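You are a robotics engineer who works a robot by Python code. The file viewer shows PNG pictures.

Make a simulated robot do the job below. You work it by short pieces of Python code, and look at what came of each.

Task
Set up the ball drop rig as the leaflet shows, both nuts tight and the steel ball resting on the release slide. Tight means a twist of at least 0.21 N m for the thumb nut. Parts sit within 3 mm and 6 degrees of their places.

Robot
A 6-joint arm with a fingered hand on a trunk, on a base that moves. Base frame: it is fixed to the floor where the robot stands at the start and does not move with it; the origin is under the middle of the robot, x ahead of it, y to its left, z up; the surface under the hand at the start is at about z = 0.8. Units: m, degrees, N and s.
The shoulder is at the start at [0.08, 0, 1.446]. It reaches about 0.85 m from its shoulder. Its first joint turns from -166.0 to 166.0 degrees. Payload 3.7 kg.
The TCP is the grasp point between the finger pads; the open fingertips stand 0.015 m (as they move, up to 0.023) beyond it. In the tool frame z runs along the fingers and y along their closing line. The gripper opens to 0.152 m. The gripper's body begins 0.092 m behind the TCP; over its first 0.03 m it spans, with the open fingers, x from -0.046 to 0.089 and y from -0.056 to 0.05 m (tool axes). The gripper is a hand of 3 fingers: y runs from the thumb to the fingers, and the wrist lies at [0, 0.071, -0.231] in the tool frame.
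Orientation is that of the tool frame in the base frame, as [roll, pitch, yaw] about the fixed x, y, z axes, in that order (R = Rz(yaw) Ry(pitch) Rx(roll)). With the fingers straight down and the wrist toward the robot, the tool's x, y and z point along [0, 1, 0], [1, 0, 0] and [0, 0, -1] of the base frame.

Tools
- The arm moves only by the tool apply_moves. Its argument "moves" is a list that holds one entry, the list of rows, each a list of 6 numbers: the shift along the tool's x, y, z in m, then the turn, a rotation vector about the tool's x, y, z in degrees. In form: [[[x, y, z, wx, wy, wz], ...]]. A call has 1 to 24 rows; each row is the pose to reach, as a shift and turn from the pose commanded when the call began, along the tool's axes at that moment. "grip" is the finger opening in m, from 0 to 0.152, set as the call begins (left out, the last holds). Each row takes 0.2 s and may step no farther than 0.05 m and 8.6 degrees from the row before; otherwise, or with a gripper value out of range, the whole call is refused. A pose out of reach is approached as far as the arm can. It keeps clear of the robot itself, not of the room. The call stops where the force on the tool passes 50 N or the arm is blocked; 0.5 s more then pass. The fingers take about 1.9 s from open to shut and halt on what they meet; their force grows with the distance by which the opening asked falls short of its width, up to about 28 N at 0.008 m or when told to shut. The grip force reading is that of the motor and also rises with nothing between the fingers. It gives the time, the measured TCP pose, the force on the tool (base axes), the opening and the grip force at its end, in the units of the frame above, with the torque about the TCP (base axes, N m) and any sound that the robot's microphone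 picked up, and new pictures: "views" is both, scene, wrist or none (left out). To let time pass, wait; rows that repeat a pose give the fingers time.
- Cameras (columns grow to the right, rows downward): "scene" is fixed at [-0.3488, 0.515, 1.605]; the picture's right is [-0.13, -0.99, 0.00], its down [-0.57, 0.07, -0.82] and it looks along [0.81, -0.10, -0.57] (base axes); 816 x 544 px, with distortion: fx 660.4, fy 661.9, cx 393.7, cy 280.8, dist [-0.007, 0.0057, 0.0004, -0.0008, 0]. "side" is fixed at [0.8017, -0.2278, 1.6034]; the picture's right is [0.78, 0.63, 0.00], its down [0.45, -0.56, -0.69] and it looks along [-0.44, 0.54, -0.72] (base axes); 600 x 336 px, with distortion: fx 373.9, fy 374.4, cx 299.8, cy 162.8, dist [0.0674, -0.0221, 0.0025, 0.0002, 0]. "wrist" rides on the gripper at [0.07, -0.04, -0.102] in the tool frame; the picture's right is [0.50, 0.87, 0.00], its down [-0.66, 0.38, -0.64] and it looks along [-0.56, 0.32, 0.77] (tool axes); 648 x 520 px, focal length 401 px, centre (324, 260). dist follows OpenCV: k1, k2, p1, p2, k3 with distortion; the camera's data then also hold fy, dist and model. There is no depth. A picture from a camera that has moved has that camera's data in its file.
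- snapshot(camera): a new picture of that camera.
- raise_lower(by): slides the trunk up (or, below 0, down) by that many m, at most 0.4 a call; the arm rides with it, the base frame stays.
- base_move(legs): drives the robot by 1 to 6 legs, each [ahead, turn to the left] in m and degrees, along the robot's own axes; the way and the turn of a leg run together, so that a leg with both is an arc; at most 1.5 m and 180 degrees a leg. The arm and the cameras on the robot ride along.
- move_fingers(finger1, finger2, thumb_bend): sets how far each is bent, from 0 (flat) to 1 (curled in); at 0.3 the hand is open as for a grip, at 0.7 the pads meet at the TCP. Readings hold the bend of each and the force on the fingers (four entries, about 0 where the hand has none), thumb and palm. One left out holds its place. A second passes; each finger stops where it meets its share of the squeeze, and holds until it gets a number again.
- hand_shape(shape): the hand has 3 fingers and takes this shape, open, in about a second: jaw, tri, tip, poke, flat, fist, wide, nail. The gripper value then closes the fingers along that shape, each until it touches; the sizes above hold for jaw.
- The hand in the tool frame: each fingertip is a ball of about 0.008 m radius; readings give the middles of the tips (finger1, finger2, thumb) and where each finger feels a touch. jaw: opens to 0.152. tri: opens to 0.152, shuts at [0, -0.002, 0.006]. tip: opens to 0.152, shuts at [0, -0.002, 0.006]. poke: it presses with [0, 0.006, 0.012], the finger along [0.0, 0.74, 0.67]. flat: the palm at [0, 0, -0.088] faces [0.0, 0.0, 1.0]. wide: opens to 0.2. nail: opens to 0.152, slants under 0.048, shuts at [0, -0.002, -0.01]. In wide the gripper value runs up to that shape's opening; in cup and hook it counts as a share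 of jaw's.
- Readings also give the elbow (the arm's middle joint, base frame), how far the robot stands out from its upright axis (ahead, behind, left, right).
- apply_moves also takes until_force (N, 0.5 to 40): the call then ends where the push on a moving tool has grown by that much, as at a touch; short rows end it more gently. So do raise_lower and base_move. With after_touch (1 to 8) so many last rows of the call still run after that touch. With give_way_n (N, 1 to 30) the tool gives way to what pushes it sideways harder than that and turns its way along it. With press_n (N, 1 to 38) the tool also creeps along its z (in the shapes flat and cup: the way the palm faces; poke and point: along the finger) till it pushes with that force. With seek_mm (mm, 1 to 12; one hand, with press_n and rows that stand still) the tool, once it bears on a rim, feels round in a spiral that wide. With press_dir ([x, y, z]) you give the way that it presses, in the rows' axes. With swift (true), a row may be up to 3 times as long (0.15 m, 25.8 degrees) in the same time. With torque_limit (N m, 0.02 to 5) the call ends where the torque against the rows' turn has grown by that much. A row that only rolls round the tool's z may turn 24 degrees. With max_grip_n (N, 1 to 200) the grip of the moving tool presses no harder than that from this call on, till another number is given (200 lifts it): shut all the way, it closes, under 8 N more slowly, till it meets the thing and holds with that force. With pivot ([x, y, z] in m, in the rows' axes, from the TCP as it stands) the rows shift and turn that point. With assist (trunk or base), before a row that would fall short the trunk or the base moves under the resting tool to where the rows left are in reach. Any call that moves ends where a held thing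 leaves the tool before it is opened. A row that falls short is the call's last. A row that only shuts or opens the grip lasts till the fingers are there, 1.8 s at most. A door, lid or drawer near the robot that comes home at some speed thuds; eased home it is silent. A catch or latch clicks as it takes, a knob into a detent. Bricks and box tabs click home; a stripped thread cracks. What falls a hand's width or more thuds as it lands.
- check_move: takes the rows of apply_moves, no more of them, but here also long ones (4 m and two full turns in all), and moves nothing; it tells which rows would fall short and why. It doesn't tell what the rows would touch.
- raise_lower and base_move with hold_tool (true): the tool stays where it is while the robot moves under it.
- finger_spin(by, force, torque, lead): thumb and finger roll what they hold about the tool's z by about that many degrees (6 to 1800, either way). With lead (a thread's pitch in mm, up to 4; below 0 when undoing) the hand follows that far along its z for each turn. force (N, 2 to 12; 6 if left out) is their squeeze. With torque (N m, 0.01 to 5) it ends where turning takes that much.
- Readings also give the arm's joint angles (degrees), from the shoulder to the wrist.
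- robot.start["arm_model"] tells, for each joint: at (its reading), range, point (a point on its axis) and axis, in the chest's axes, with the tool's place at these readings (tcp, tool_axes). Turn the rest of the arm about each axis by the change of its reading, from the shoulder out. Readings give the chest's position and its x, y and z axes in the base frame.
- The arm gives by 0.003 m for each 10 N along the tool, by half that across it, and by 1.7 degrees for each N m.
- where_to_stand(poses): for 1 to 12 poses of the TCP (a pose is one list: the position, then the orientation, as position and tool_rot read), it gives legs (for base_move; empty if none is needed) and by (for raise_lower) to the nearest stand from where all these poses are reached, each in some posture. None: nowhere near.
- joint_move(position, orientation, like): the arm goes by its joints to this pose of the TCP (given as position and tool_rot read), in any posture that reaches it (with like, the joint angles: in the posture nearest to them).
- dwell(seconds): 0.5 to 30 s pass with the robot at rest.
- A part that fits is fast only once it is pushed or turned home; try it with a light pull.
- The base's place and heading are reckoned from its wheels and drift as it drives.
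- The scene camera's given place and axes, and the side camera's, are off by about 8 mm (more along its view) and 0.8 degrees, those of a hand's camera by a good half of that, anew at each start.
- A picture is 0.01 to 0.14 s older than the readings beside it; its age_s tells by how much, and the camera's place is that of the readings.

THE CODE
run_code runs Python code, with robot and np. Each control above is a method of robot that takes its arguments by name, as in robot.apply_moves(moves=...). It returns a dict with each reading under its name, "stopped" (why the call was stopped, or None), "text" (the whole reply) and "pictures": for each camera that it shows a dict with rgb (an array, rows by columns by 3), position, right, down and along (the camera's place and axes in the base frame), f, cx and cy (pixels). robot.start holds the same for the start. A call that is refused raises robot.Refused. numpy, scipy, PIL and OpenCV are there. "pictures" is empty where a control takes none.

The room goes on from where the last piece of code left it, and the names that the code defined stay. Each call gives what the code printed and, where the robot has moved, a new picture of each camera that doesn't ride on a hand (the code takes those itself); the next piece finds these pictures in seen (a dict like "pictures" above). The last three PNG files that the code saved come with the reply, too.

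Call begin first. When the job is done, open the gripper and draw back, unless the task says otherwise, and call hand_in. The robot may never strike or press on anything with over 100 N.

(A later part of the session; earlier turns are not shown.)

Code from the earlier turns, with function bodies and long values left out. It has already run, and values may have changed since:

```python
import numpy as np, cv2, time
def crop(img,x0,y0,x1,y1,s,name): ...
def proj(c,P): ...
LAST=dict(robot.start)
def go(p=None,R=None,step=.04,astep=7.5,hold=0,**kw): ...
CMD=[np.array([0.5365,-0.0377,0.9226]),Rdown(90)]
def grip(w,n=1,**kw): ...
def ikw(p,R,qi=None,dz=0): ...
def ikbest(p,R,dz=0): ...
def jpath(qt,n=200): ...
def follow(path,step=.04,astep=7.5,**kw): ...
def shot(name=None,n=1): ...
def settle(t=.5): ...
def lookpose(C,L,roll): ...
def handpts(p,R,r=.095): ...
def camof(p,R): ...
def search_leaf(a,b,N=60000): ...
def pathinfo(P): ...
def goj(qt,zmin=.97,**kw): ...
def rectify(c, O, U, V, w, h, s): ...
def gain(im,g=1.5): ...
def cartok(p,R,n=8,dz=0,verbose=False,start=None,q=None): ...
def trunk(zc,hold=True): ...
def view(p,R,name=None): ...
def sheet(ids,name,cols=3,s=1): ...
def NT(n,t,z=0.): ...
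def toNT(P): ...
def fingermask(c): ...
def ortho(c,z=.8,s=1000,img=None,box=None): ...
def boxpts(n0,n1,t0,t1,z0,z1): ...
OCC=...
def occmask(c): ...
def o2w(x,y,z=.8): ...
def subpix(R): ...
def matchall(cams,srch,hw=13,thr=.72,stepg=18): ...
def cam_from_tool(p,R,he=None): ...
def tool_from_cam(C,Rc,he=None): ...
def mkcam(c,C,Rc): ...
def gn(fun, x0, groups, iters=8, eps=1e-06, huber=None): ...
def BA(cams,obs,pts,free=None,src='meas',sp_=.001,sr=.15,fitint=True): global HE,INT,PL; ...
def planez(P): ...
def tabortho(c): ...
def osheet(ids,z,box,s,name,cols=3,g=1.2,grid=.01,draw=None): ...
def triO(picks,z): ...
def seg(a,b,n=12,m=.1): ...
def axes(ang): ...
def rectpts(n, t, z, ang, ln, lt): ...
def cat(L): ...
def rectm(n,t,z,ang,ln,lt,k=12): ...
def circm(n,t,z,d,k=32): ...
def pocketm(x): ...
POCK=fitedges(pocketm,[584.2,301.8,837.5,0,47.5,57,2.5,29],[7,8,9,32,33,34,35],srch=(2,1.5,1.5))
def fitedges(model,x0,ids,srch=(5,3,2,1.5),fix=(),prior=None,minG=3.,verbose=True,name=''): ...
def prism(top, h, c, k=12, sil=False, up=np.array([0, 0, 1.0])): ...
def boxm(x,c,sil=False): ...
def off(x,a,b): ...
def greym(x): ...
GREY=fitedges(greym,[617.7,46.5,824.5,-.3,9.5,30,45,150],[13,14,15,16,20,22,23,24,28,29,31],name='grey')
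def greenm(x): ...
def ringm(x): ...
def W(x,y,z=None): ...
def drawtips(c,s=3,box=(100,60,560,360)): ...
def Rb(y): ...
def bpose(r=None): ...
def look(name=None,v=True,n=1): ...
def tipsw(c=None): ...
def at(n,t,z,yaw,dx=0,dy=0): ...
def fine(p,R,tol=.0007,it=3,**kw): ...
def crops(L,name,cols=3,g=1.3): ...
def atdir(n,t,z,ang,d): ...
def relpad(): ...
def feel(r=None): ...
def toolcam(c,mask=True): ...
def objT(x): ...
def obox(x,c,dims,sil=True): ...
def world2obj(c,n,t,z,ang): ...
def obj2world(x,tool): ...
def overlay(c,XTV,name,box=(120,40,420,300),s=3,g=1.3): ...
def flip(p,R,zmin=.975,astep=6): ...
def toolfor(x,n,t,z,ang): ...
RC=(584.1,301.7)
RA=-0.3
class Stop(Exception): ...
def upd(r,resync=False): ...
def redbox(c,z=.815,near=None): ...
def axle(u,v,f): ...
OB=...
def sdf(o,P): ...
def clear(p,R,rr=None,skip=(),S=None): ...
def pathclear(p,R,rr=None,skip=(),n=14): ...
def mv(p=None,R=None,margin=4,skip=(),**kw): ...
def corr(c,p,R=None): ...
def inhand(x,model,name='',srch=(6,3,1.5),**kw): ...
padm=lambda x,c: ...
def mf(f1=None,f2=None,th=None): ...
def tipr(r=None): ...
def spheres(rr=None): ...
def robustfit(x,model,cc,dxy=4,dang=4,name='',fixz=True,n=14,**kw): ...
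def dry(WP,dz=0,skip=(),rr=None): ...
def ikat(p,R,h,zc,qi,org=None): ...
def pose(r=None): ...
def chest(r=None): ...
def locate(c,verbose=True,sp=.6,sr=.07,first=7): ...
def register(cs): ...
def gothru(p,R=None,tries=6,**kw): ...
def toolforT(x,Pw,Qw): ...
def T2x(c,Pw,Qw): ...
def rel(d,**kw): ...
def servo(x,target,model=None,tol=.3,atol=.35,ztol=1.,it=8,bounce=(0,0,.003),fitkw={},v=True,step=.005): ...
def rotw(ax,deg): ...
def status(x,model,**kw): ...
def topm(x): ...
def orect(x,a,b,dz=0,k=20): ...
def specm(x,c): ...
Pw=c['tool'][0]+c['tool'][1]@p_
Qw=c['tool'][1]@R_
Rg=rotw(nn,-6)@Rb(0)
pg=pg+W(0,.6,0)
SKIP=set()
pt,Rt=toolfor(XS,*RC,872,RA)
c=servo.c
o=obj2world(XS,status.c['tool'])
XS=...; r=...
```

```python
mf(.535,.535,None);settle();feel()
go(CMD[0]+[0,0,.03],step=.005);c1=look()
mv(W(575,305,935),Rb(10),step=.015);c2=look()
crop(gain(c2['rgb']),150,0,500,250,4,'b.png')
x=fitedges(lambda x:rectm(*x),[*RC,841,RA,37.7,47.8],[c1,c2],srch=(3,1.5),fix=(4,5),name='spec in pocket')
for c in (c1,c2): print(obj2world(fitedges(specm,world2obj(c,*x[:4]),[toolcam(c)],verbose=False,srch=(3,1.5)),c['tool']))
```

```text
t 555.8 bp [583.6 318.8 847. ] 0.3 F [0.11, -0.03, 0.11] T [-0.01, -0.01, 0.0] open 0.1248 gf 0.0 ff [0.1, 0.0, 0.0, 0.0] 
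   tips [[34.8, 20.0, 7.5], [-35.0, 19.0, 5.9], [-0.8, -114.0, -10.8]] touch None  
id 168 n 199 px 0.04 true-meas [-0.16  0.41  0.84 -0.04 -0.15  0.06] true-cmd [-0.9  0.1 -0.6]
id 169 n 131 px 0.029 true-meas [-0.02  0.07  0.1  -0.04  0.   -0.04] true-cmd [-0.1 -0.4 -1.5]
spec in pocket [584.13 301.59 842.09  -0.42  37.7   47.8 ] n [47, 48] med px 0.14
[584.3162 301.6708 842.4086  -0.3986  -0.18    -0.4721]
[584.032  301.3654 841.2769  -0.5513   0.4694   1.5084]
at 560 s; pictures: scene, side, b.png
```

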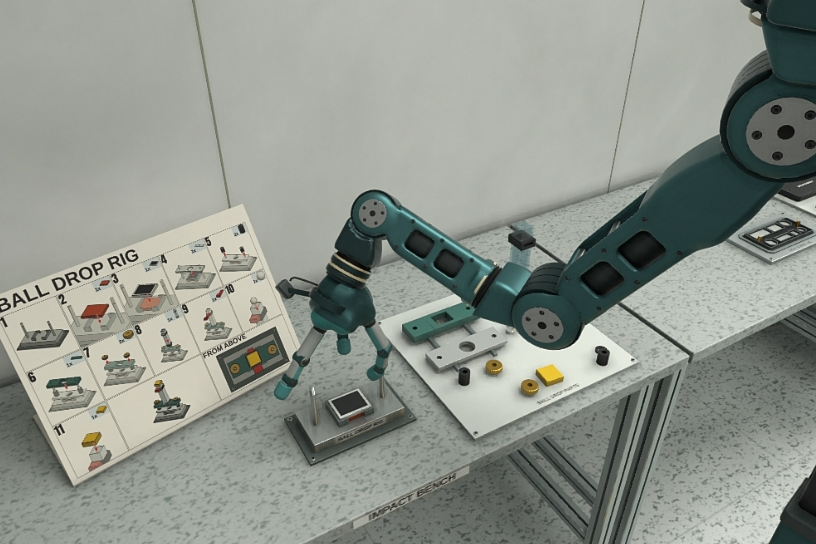

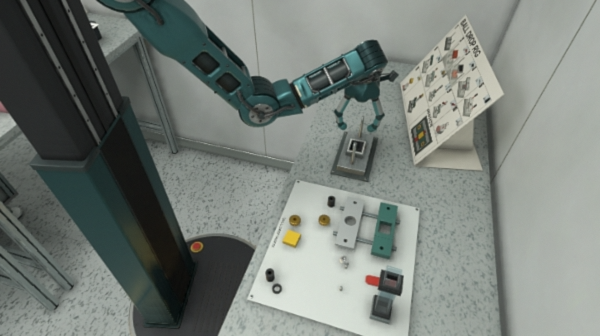

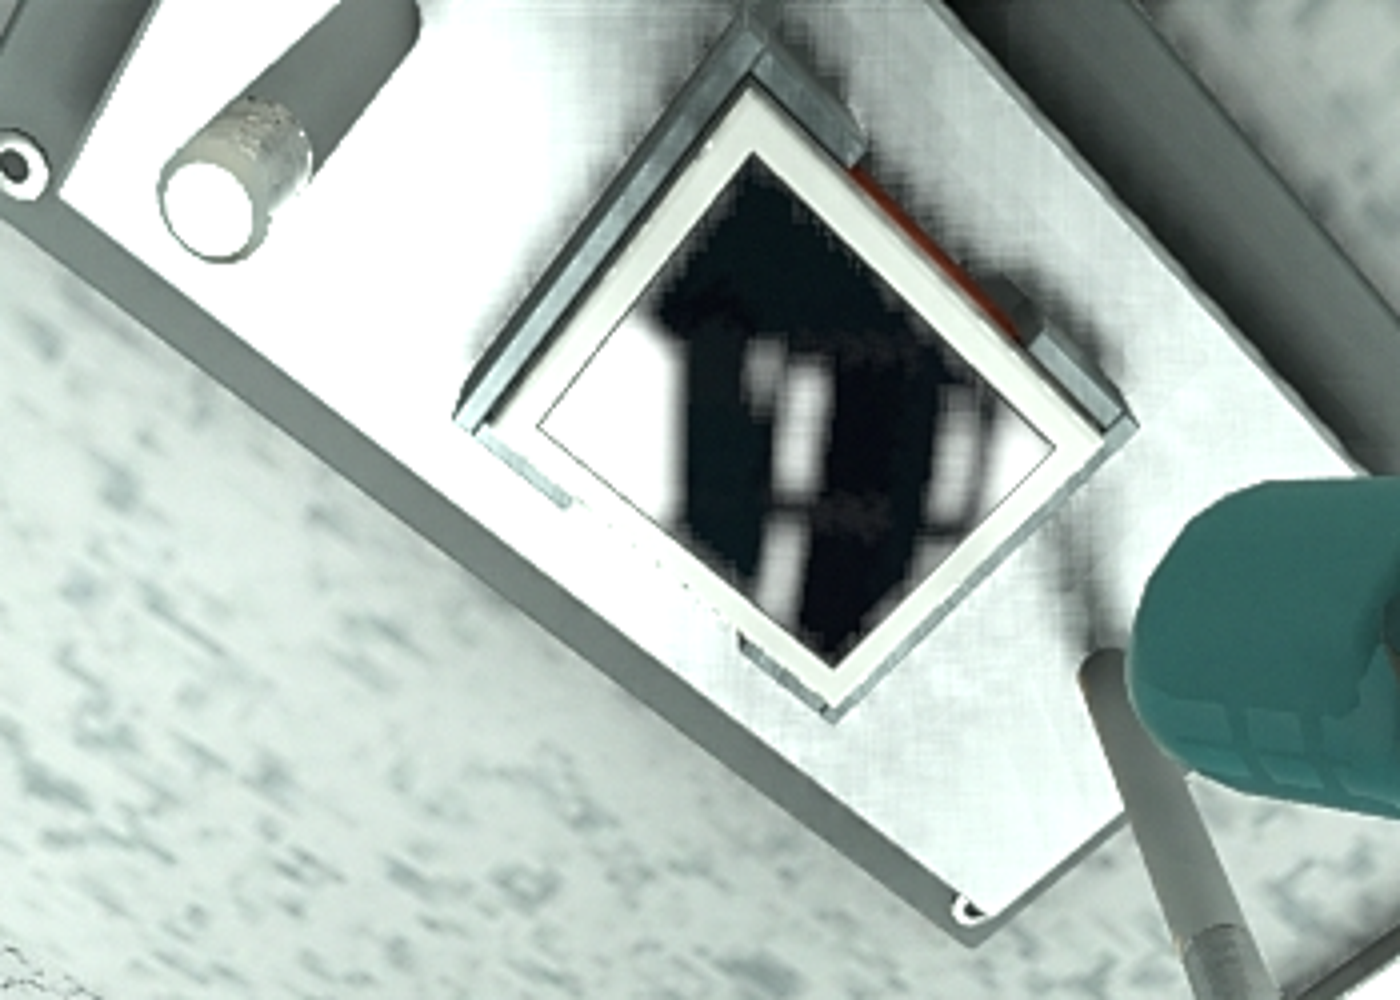

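```python
OB['pocket']=('b',584.1,301.7,-.3,52.6,62.6,825,838.5)
upd(robot.hand_shape(shape='tri'));grip(.11,2)
mv(W(600,170,945),Rb(-15),step=.025);mv(W(625,46,900),Rb(-30),step=.02);c=look('a.png')
GREY2=fitedges(greym,GREY,[c],fix=(2,4,5,6,7),name='grey')
osheet([c,28,14],.8166,(.57,.70,-.04,.13),3700,'b.png',cols=3)
```

```text
id 170 n 128 px 0.023 true-meas [-1.75 -0.78 -0.12 -0.01  0.   -0.01] true-cmd [-1.6 -2.6 -0. ]
grey [617.67  46.34 824.56  -0.34   9.54  29.98  45.53 149.9 ] n [108] med px 0.3
at 566 s; pictures: scene, side, a.png, b.png
```

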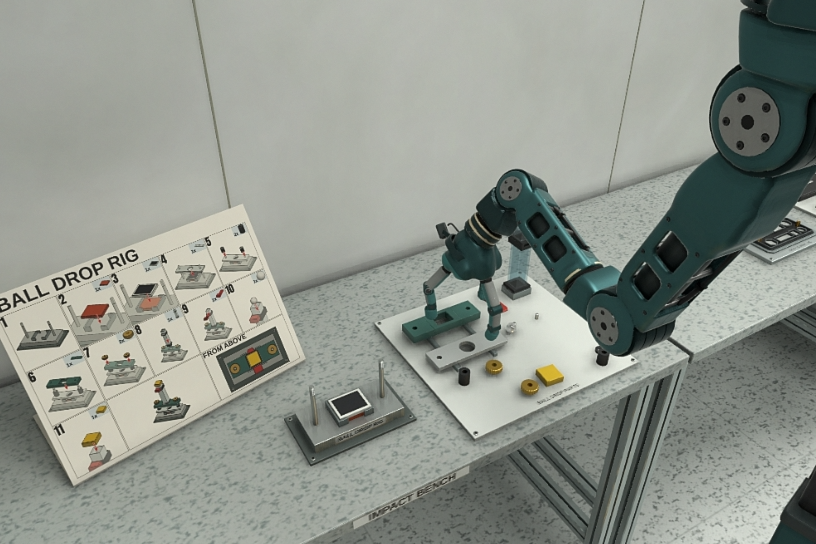

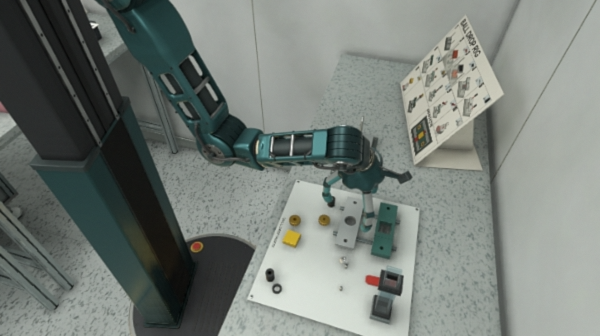

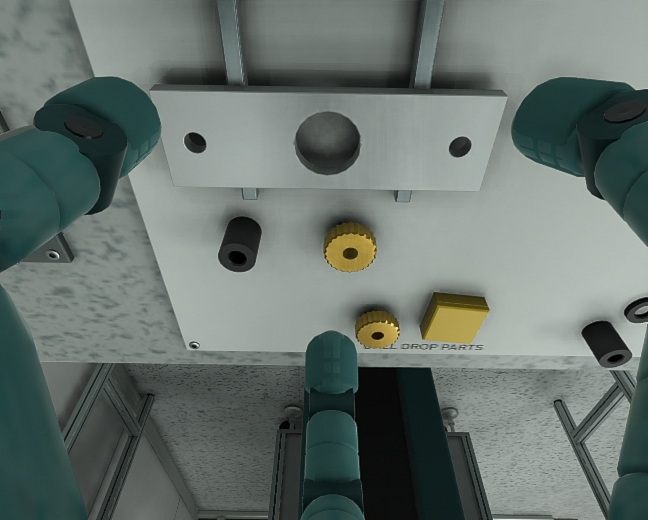

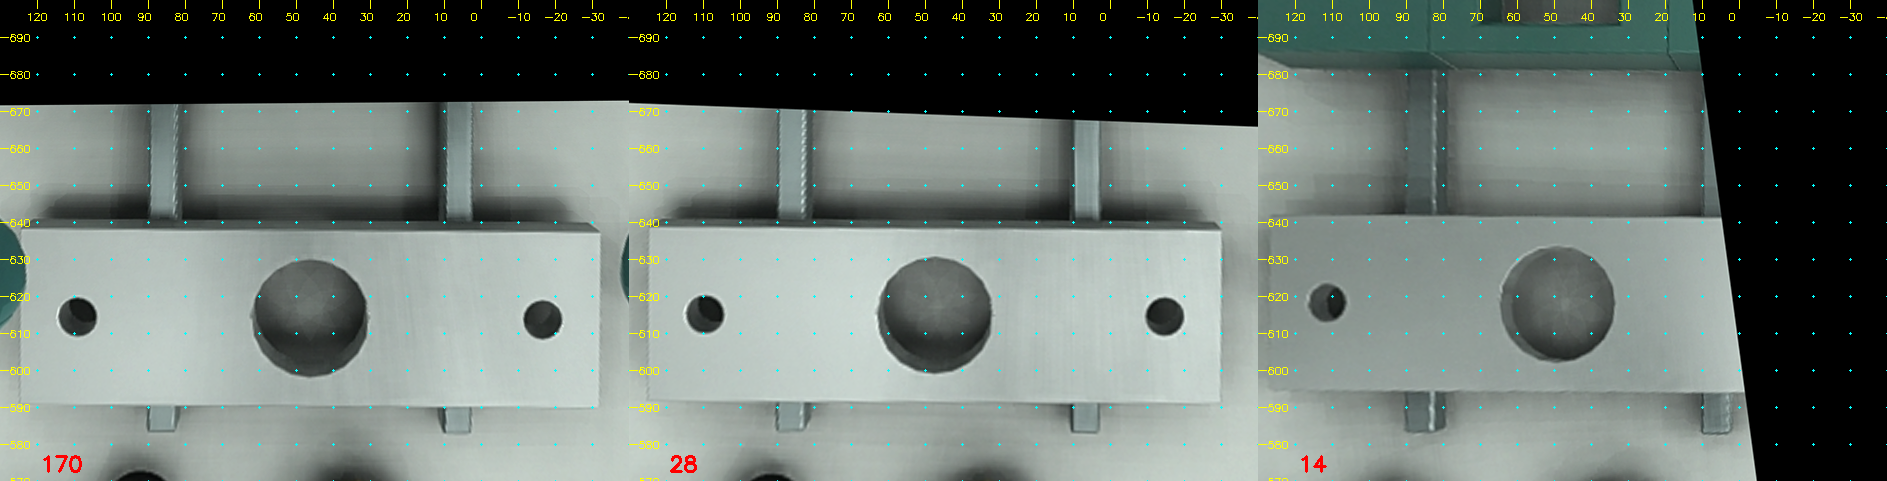

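```python
import inspect
print(OB); print(SKIP); print(OCC)
print(bpose())
c=look('a.png')
```

```text
{'tube': ('b', 721.6, -149.3, -0.4, 28, 28, 826, 967), 'head': ('b', 721.6, -149.3, -0.4, 42, 34, 926, 943), 'sock': ('b', 721.6, -149.3, -0.4, 40, 46, 808, 831), 'studL': ('c', 584.2, 361.6, 8, 825, 907.5), 'studR': ('c', 583.8, 241.8, 8, 825, 907.5), 'block': ('b', 584.3, 301.8, -0.3, 80, 160, 800, 825), 'sp1': ('c', 557.6, 93.9, 20, 808, 833.3), 'sp2': ('c', 473.4, -147.6, 20, 808, 833.3), 'nut1': ('c', 553.6, 33, 29, 808, 823.8), 'nut2': ('c', 482.4, 11, 29, 808, 823.8), 'grey': ('b', 617.75, 46.3, -0.3, 46, 150, 816, 824.6), 'green': ('b', 702.7, 45.75, -0.3, 44, 150, 816, 832.7), 'railL': ('b', 660, 83, -0.3, 154, 8, 808, 816.6), 'railR': ('b', 660, 3, -0.3, 154, 8, 808, 816.6), 'cap': ('b', np.float64(490.35774727311906), np.float64(-39.80331077221172), np.float64(-7.026018604941607), 34, 34, 808, 820.8), 'slide': ('b', 741.5, -86, 2, 20, 26, 808, 822), 'blade': ('b', 706, -87.7, 2, 53, 21, 808, 812), 'ball': ('c', 625.5, -60.7, 20, 808, 828.5), 'pin1': ('c', 631.3, -74, 6.5, 808, 819), 'pin2': ('c', 631, -129.3, 6.5, 808, 819), 'ring': ('c', 497, -167, 21, 808, 813), 'pocket': ('b', 584.1, 301.7, -0.3, 52.6, 62.6, 825, 838.5)}
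set()
{'rig': array([[0.3981, 0.3846, 0.8   ],
       [0.3981, 0.3846, 0.828 ],
       [0.3158, 0.5833, 0.8   ],
       [0.3158, 0.5833, 0.828 ],
       [0.5154, 0.4332, 0.8   ],
       [0.5154, 0.4332, 0.828 ],
       [0.4332, 0.6319, 0.8   ],
       [0.4332, 0.6319, 0.828 ]]), 's1': array([[0.4321, 0.4333, 0.82  ],
       [0.4321, 0.4333, 0.905 ],
       [0.4206, 0.461 , 0.82  ],
       [0.4206, 0.461 , 0.905 ],
       [0.4598, 0.4448, 0.82  ],
       [0.4598, 0.4448, 0.905 ],
       [0.4483, 0.4725, 0.82  ],
       [0.4483, 0.4725, 0.905 ]]), 's2': array([[0.3861, 0.5442, 0.82  ],
       [0.3861, 0.5442, 0.905 ],
       [0.3747, 0.5719, 0.82  ],
       [0.3747, 0.5719, 0.905 ],
       [0.4139, 0.5557, 0.82  ],
       [0.4139, 0.5557, 0.905 ],
       [0.4024, 0.5834, 0.82  ],
       [0.4024, 0.5834, 0.905 ]]), 'tray': array([[ 0.4799, -0.048 ,  0.8   ],
       [ 0.4799, -0.048 ,  0.806 ],
       [ 0.3303,  0.3132,  0.8   ],
       [ 0.3303,  0.3132,  0.806 ],
       [ 0.8171,  0.0917,  0.8   ],
       [ 0.8171,  0.0917,  0.806 ],
       [ 0.6675,  0.4529,  0.8   ],
       [ 0.6675,  0.4529,  0.806 ]]), 'parts': array([[ 0.4885, -0.0033,  0.8   ],
       [ 0.4885, -0.0033,  0.83  ],
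       [ 0.3622,  0.3016,  0.8   ],
       [ 0.3622,  0.3016,  0.83  ],
       [ 0.7749,  0.1153,  0.8   ],
       [ 0.7749,  0.1153,  0.83  ],
       [ 0.6486,  0.4202,  0.8   ],
       [ 0.6486,  0.4202,  0.83  ]]), 'tube': array([[0.7037, 0.0912, 0.8   ],
       [0.7037, 0.0912, 0.97  ],
       [0.675 , 0.1605, 0.8   ],
       [0.675 , 0.1605, 0.97  ],
       [0.7683, 0.118 , 0.8   ],
       [0.7683, 0.118 , 0.97  ],
       [0.7396, 0.1873, 0.8   ],
       [0.7396, 0.1873, 0.97  ]]), 'leaf': array([[0.3197, 0.914 , 0.8061],
       [0.5749, 0.547 , 0.8061],
       [0.4567, 0.9928, 1.0727],
       [0.7051, 0.6356, 1.0727],
       [0.7134, 0.6429, 0.8   ]])}
(array([624.4547,  44.3046, 900.1   ]), np.float64(-29.779339780682974))
id 171 n 128 px 0.021 true-meas [-1.82 -0.61 -0.2  -0.02  0.02 -0.01] true-cmd [-1.8 -2.5 -0.1]
at 567 s; pictures: scene, side, a.png
```

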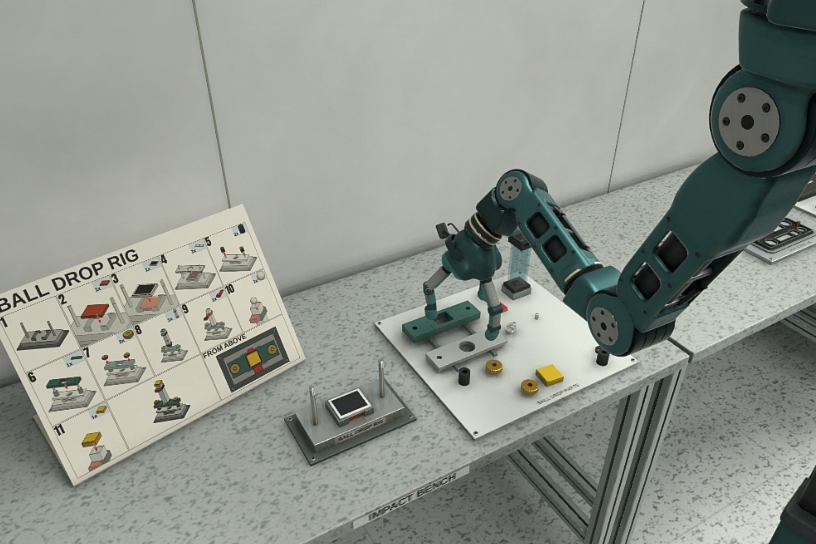

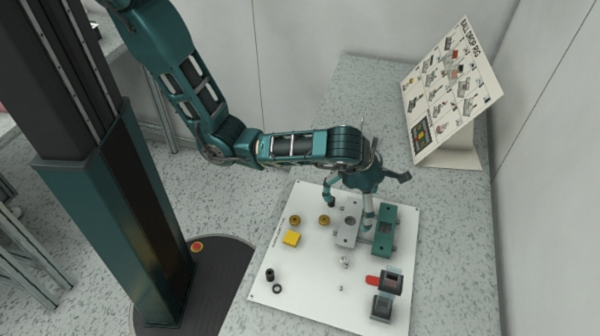

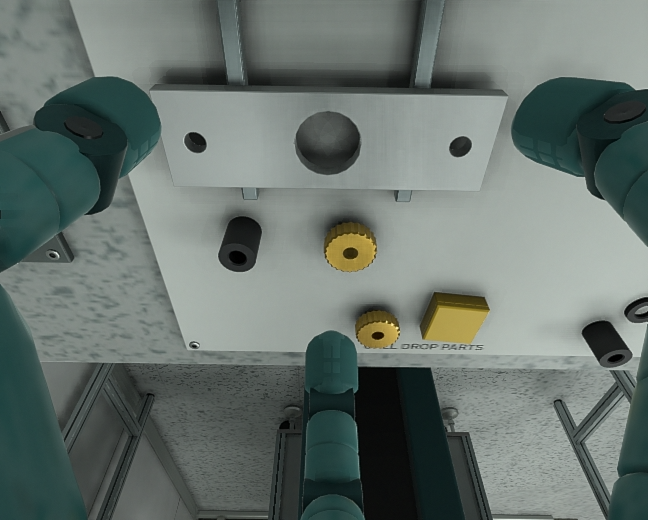

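```python
import dis
OB['railL']=('b',660,86,-0.3,154,8,808,816.6);OB['railR']=('b',660,6.3,-0.3,154,8,808,816.6)
g=fitedges(greym,GREY,[c],fix=(2,4,5,6,7),name='grey')
mf(0.61,0.426,0.61);print(tipr())
for n_ in (640,641.5,643):
    print(n_,clear(W(n_,46.3,828.6),Rb(-30.3)))
mv(W(642.5,46.3,855),Rb(-30.3))
c=look('a.png');print(np.round(tipsw(c),1))
```

```text
grey [617.67  46.35 824.56  -0.33   9.54  29.98  45.53 149.9 ] n [109] med px 0.36
(array([36.8, 62.1, 27.8]), array([6.8, 5.7, 6.2]))
640 [('railR', -3.4), ('nut1', 0.1), ('railL', 1.2), ('grey', 3.8)]
641.5 [('railR', -3.3), ('railL', 1.2), ('nut1', 1.4), ('green', 4.9)]
643 [('railR', -3.3), ('railL', 1.2), ('nut1', 2.6), ('green', 3.5)]
id 172 few matches 3
[[652.5  25.2 846.4]
 [577.8  48.  846.6]
 [652.9  69.  846.9]]
at 570 s; pictures: scene, side, a.png
```

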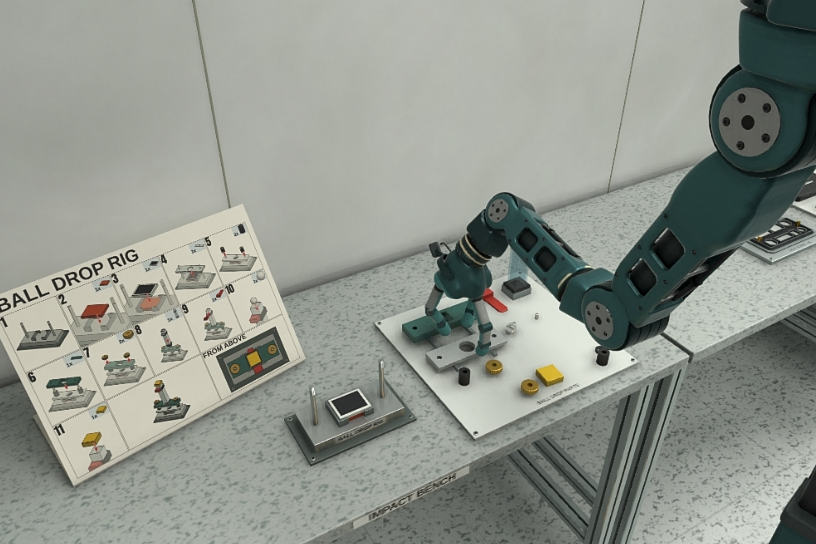

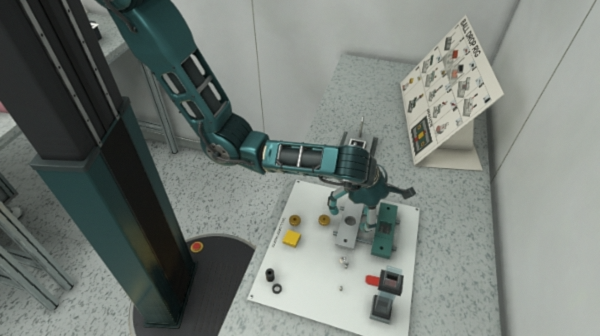

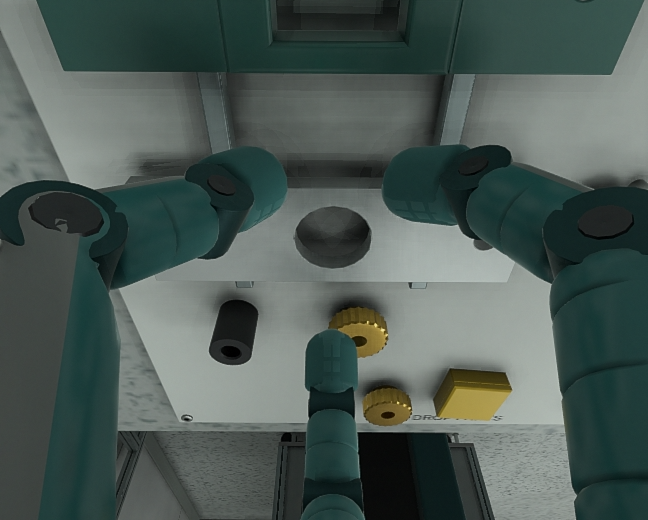

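```python
def ocirc(x,a,b,d,dz=0,k=32):
    p,R=objT(x);t_=np.linspace(0,2*np.pi,k,endpoint=False)[:,None]
    return p+R@np.array([a,b,dz])/1000+d/2000*(np.cos(t_)*R[:,0]+np.sin(t_)*R[:,1]),-np.sin(t_)*R[:,0]+np.cos(t_)*R[:,1]
def ogrey(x): return cat([ocirc(x,0,60,9.54,k=16),ocirc(x,0,-60,9.54,k=16),ocirc(x,0,0,29.98,k=40),orect(x,45.53,149.9,k=30)])
def toolfrom(x,n,t,z,ang):
    p,R=toolfor(x,n,t,z,ang);return p,R
x=world2obj(c,*GREY[:4]);print(np.round(x,2))
cc=toolcam(c)
xg=fitedges(ogrey,x,[cc],srch=(6,3,1.5),fix=(3,4),name='g')
p,R=toolfor(xg,*GREY[:4]);print(np.round(toNT(p)*1000,2),np.round(bpose()[0],2),tipr())
overlay(cc,ogrey(xg),'b.png',box=(100,120,450,220))
print(clear(W(642.5,46.3,828.6),Rb(-30.3)))
```

```text
[-18.94  11.61  27.75   0.2   -0.1  -29.95]
g [-19.41  11.52  28.11   0.2   -0.1  -29.91] n [88] med px 0.25
[640.33  46.63 852.66] [639.97  46.93 852.3 ] (array([25.1, 62.1, 25.6]), array([6. , 5.7, 5.3]))
[('nut1', 2.2), ('railL', 2.8), ('railR', 3.3), ('grey', 4.9)]
at 570 s; pictures: b.png
```

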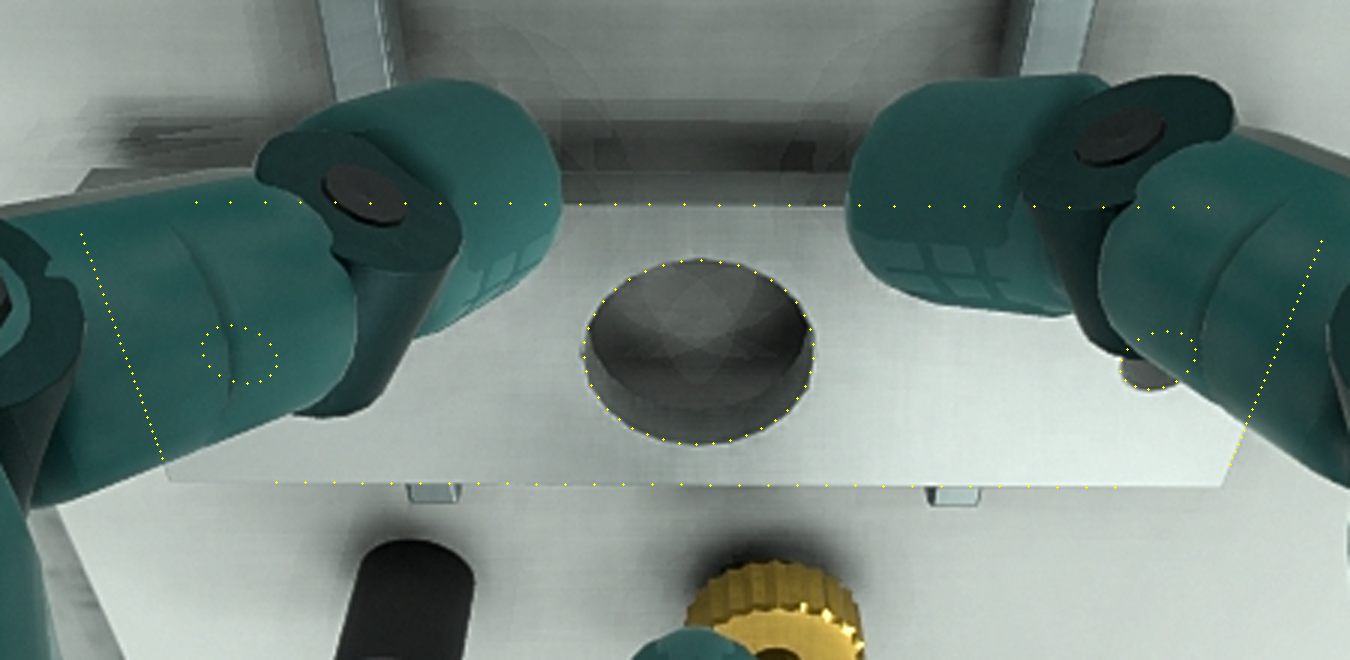

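```python
def lookobj(x,model,Pw,name='',srch=(4,2,1.5),fix=(3,4),**kw):
    # tool pose from a part whose world pose Pw is known
    settle();c=shot();c['tool']=c['meas'];x0=world2obj(c,*Pw) if x is None else x
    cc=toolcam(c,**kw);x=fitedges(model,x0,[cc],srch=srch,fix=fix,name=name);c['tool']=toolfor(x,*Pw);lookobj.cc=cc
    print('tool',np.round(toNT(c['tool'][0])*1000,2),'meas',np.round(bpose()[0],2),'cmd',np.round(toNT(CMD[0])*1000,2));return x,c
r=go(W(644,46,838),Rb(-30.3),until_force=3);feel()
x,c=lookobj(None,ogrey,GREY[:4],'g')
overlay(lookobj.cc,ogrey(x),'b.png',box=(100,120,450,220))
```

```text
t 570.8 bp [643.6  46.3 837.7] -30.3 F [-0.5, -0.4, -0.4] T [0.05, -0.01, -0.02] open 0.0294 gf 0.0 ff [0.1, 0.1, 0.0, 0.0] 
   tips [[21.8, 12.4, 6.0], [-54.2, 30.4, 5.7], [0.0, -25.6, 5.3]] touch None  
g [-21.75  12.7   12.48   0.2   -0.1  -29.88] n [122] med px 0.29
tool [642.94  46.42 837.04] meas [643.36  46.49 837.6 ] cmd [644.  46. 838.]
at 571 s; pictures: scene, side, b.png
```

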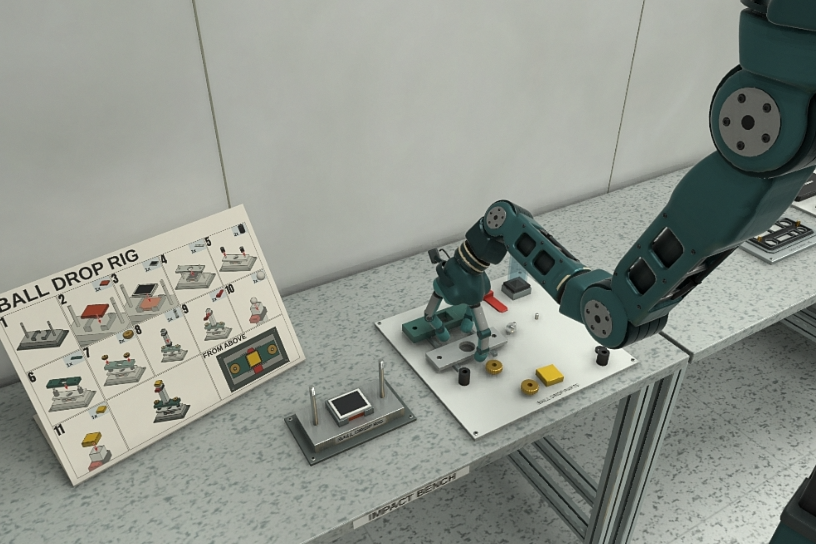

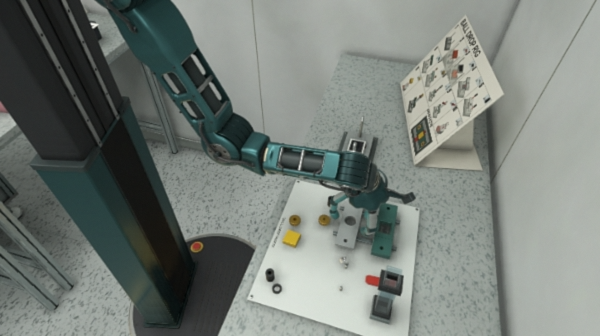

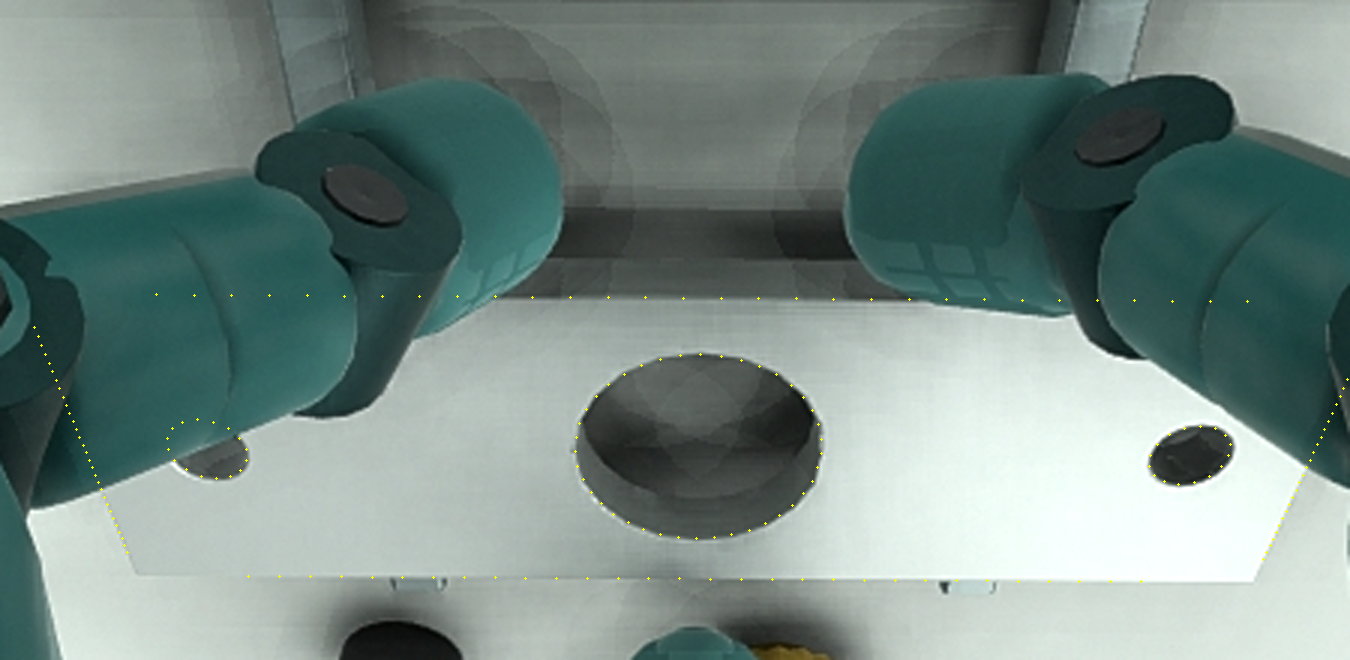

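```python
r=go(W(644,46,828.7),until_force=3);feel()
mf(None,0.46,None);print(tipr())
r=go(W(639,46,828.7),until_force=3,step=.003);feel()
x,c=lookobj(None,ogrey,GREY[:4],'g');print(np.round(tipsw(c),1))
overlay(lookobj.cc,ogrey(x),'b.png',box=(100,120,450,220))
```

```text
t 572.1 bp [644.   45.8 827.5] -30.3 F [1.0, -0.1, 0.4] T [-0.03, 0.04, 0.04] open 0.0294 gf 0.1 ff [0.0, 0.0, 0.1, 0.0] 
   tips [[21.8, 12.4, 6.0], [-54.2, 30.4, 5.7], [0.0, -25.6, 5.3]] touch None  
(array([25.1, 51.3, 25.6]), array([6. , 6.1, 5.3]))
t 574.1 bp [639.   44.  828.6] -30.3 F [0.4, 0.5, 0.8] T [-0.01, 0.04, -0.02] open 0.0295 gf 0.4 ff [0.1, 0.1, 0.1, 0.1] 
   tips [[21.8, 12.4, 6.0], [-47.1, 27.1, 6.0], [0.0, -25.6, 5.3]] touch None  
g [-18.35   8.48   4.39   0.2   -0.1  -30.92] n [61] med px 0.35
tool [637.83  44.09 828.96] meas [638.81  44.16 828.2 ] cmd [639.   46.  828.7]
[[650.   22.2 823. ]
 [583.5  45.3 823. ]
 [651.1  66.  823.6]]
at 575 s; pictures: scene, side, b.png
```

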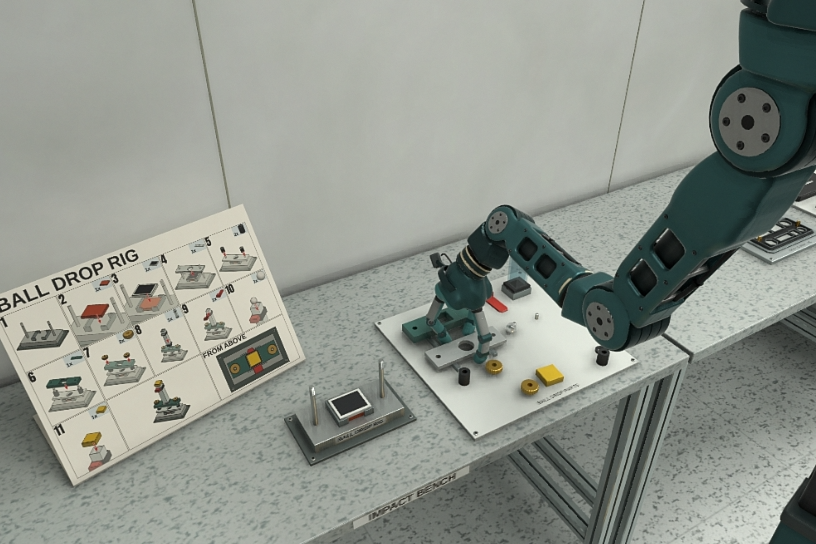

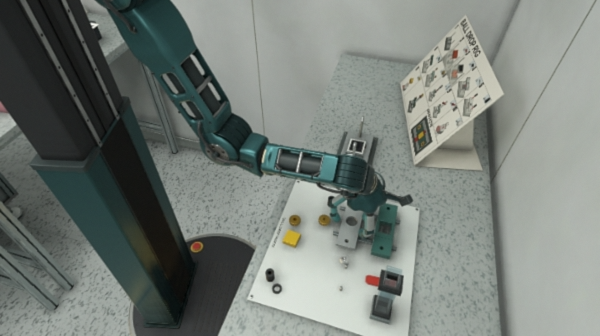

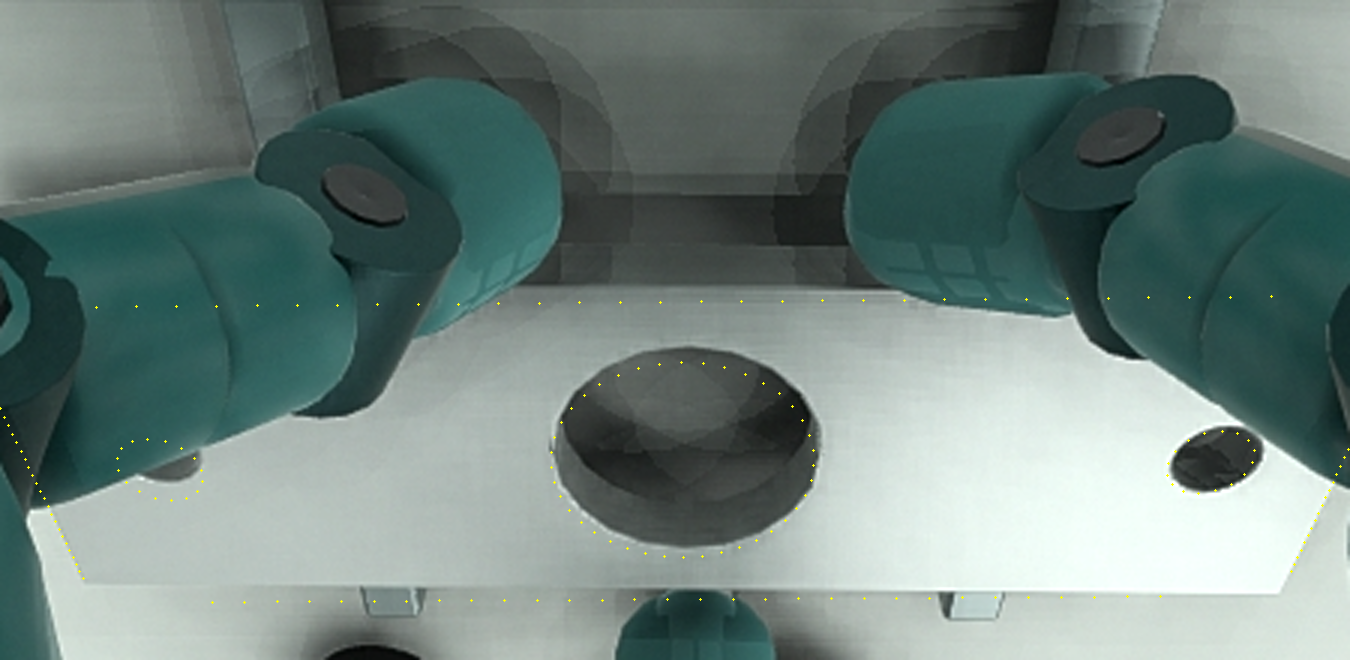

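```python
def rfit(x,model,cc,d=3,da=1.5,n=10,fix=(3,4),name=''):
    best=None;rs_=np.random.RandomState(2)
    for k in range(n):
        x0=np.array(x,float)
        if k: x0[:2]+=rs_.uniform(-d,d,2);x0[5]+=rs_.uniform(-da,da)
        y=fitedges(model,x0,[cc],srch=(8,4,2),fix=(2,3,4),verbose=False)
        y=fitedges(model,y,[cc],srch=(2,1.5),fix=fix,verbose=False)
        ok,q,nr=fitedges.D[0];M=model if len(inspect.signature(model).parameters)>=2 else (lambda x,c:model(x))
        e=abs(((proj(cc,M(y,cc)[0])-q)*nr).sum(1));s_=(ok&(e<.6)).sum()
        if best is None or s_>best[0]: best=(s_,y)
    print(name,np.round(best[1],2),'inl',best[0]);return best[1]
def lookobj(x,model,Pw,name='',fix=(3,4),d=3,**kw):
    settle();c=shot();c['tool']=c['meas'];x0=world2obj(c,*Pw) if x is None else x
    cc=toolcam(c,**kw);x=rfit(x0,model,cc,d=d,fix=fix,name=name);c['tool']=toolfor(x,*Pw);lookobj.cc=cc
    print('tool',np.round(toNT(c['tool'][0])*1000,2),'meas',np.round(bpose()[0],2),'cmd',np.round(toNT(CMD[0])*1000,2));return x,c
x,c=lookobj(None,ogrey,GREY[:4],'g')
r=go(W(639,48,828.3),until_force=3,step=.003);feel()
x,c=lookobj(None,ogrey,GREY[:4],'g');print(np.round(tipsw(c),1))
overlay(lookobj.cc,ogrey(x),'b.png',box=(100,120,450,220))
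```

```text
g [-16.51   7.87   4.47   0.2   -0.1  -29.54] inl 82
tool [635.98  44.96 829.03] meas [638.81  44.16 828.2 ] cmd [639.   46.  828.7]
t 575.8 bp [639.8  47.8 828.4] -30.3 F [-0.4, 0.0, -0.6] T [0.02, -0.01, -0.01] open 0.0294 gf 0.2 ff [0.0, 0.1, 0.0, 0.0] 
   tips [[21.8, 12.4, 6.0], [-47.1, 27.1, 6.0], [0.0, -25.6, 5.3]] touch None  
g [-16.24   9.62   4.37   0.2   -0.1  -29.8 ] inl 88
tool [636.62  46.53 828.93] meas [639.96  47.69 828.5 ] cmd [639.   48.  828.3]
[[649.3  24.8 823. ]
 [582.3  46.7 822.9]
 [649.5  68.7 823.5]]
at 576 s; pictures: scene, side, b.png
```

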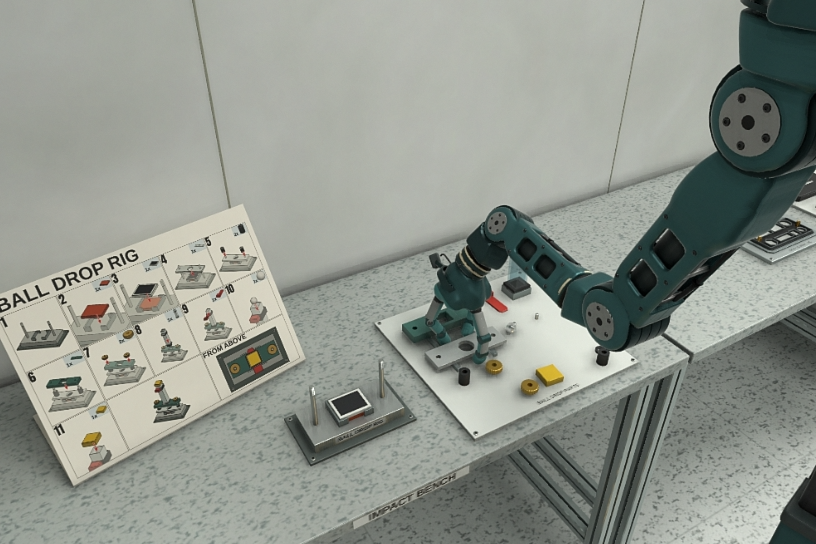

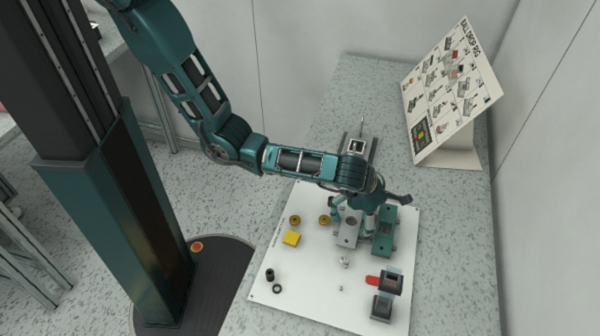

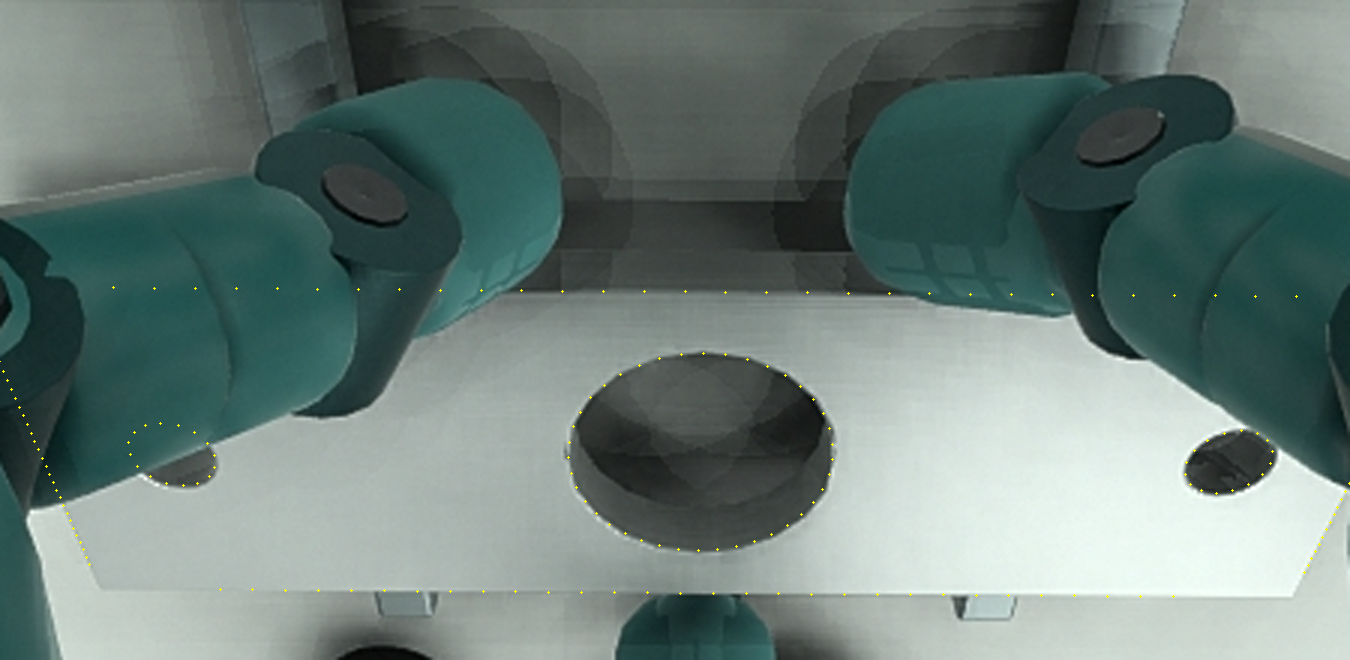

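```python
r=go(W(639,48,827.2),until_force=3,step=.003);feel()
mf(None,0.52,None);feel()
mf(0.63,0.60,0.63);feel()
x,c=lookobj(x,ogrey,GREY[:4],'g');feel()
overlay(lookobj.cc,ogrey(x),'b.png',box=(100,120,450,220))
```

```text
t 576.7 bp [638.8  47.6 826.5] -30.3 F [0.0, 0.9, 0.2] T [0.02, 0.01, 0.0] open 0.0294 gf 0.4 ff [0.3, 0.1, 0.1, 0.0] 
   tips [[21.8, 12.4, 6.0], [-47.1, 27.1, 6.0], [0.0, -25.6, 5.3]] touch None  
t 577.7 bp [637.1  48.3 828.2] -30.3 F [-0.28, 0.08, 0.35] T [0.02, 0.0, -0.02] open 0.0298 gf 5.3 ff [2.1, 5.3, 2.7, 0.0] 
   tips [[21.8, 12.4, 6.0], [-39.3, 23.0, 6.6], [0.0, -25.8, 7.4]] touch [[0.0171, 0.016, 0.0064], [-0.0335, 0.0203, 0.0071], [-0.0068, -0.0223, 0.0073]]  
t 578.7 bp [637.6  48.2 828.6] -30.3 F [0.47, 0.45, 1.44] T [-0.01, 0.06, 0.01] open 0.0159 gf 7.4 ff [1.5, 6.8, 6.0, 0.0] 
   tips [[14.7, 8.6, 5.2], [-43.7, 24.9, 7.8], [0.4, -18.9, 4.8]] touch [[0.009, 0.0116, 0.0051], [-0.0382, 0.0218, 0.007], [-0.0049, -0.0151, 0.006]]  
g [-19.41  14.97   6.82   0.2   -0.1  -27.65] inl 42
tool [641.91  50.48 831.36] meas [637.59  48.24 828.6 ] cmd [639.   48.  827.2]
t 579.2 bp [637.6  48.2 828.6] -30.1 F [0.67, 0.24, 1.52] T [-0.07, 0.08, 0.01] open 0.0158 gf 7.2 ff [1.5, 6.8, 6.0, 0.0] 
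   tips [[14.7, 8.6, 5.2], [-43.7, 24.9, 7.8], [0.4, -18.9, 4.8]] touch [[0.0085, 0.0133, 0.0049], [-0.0379, 0.0225, 0.0072], [-0.005, -0.0156, 0.0055]]
at 579 s; pictures: scene, side, b.png
```

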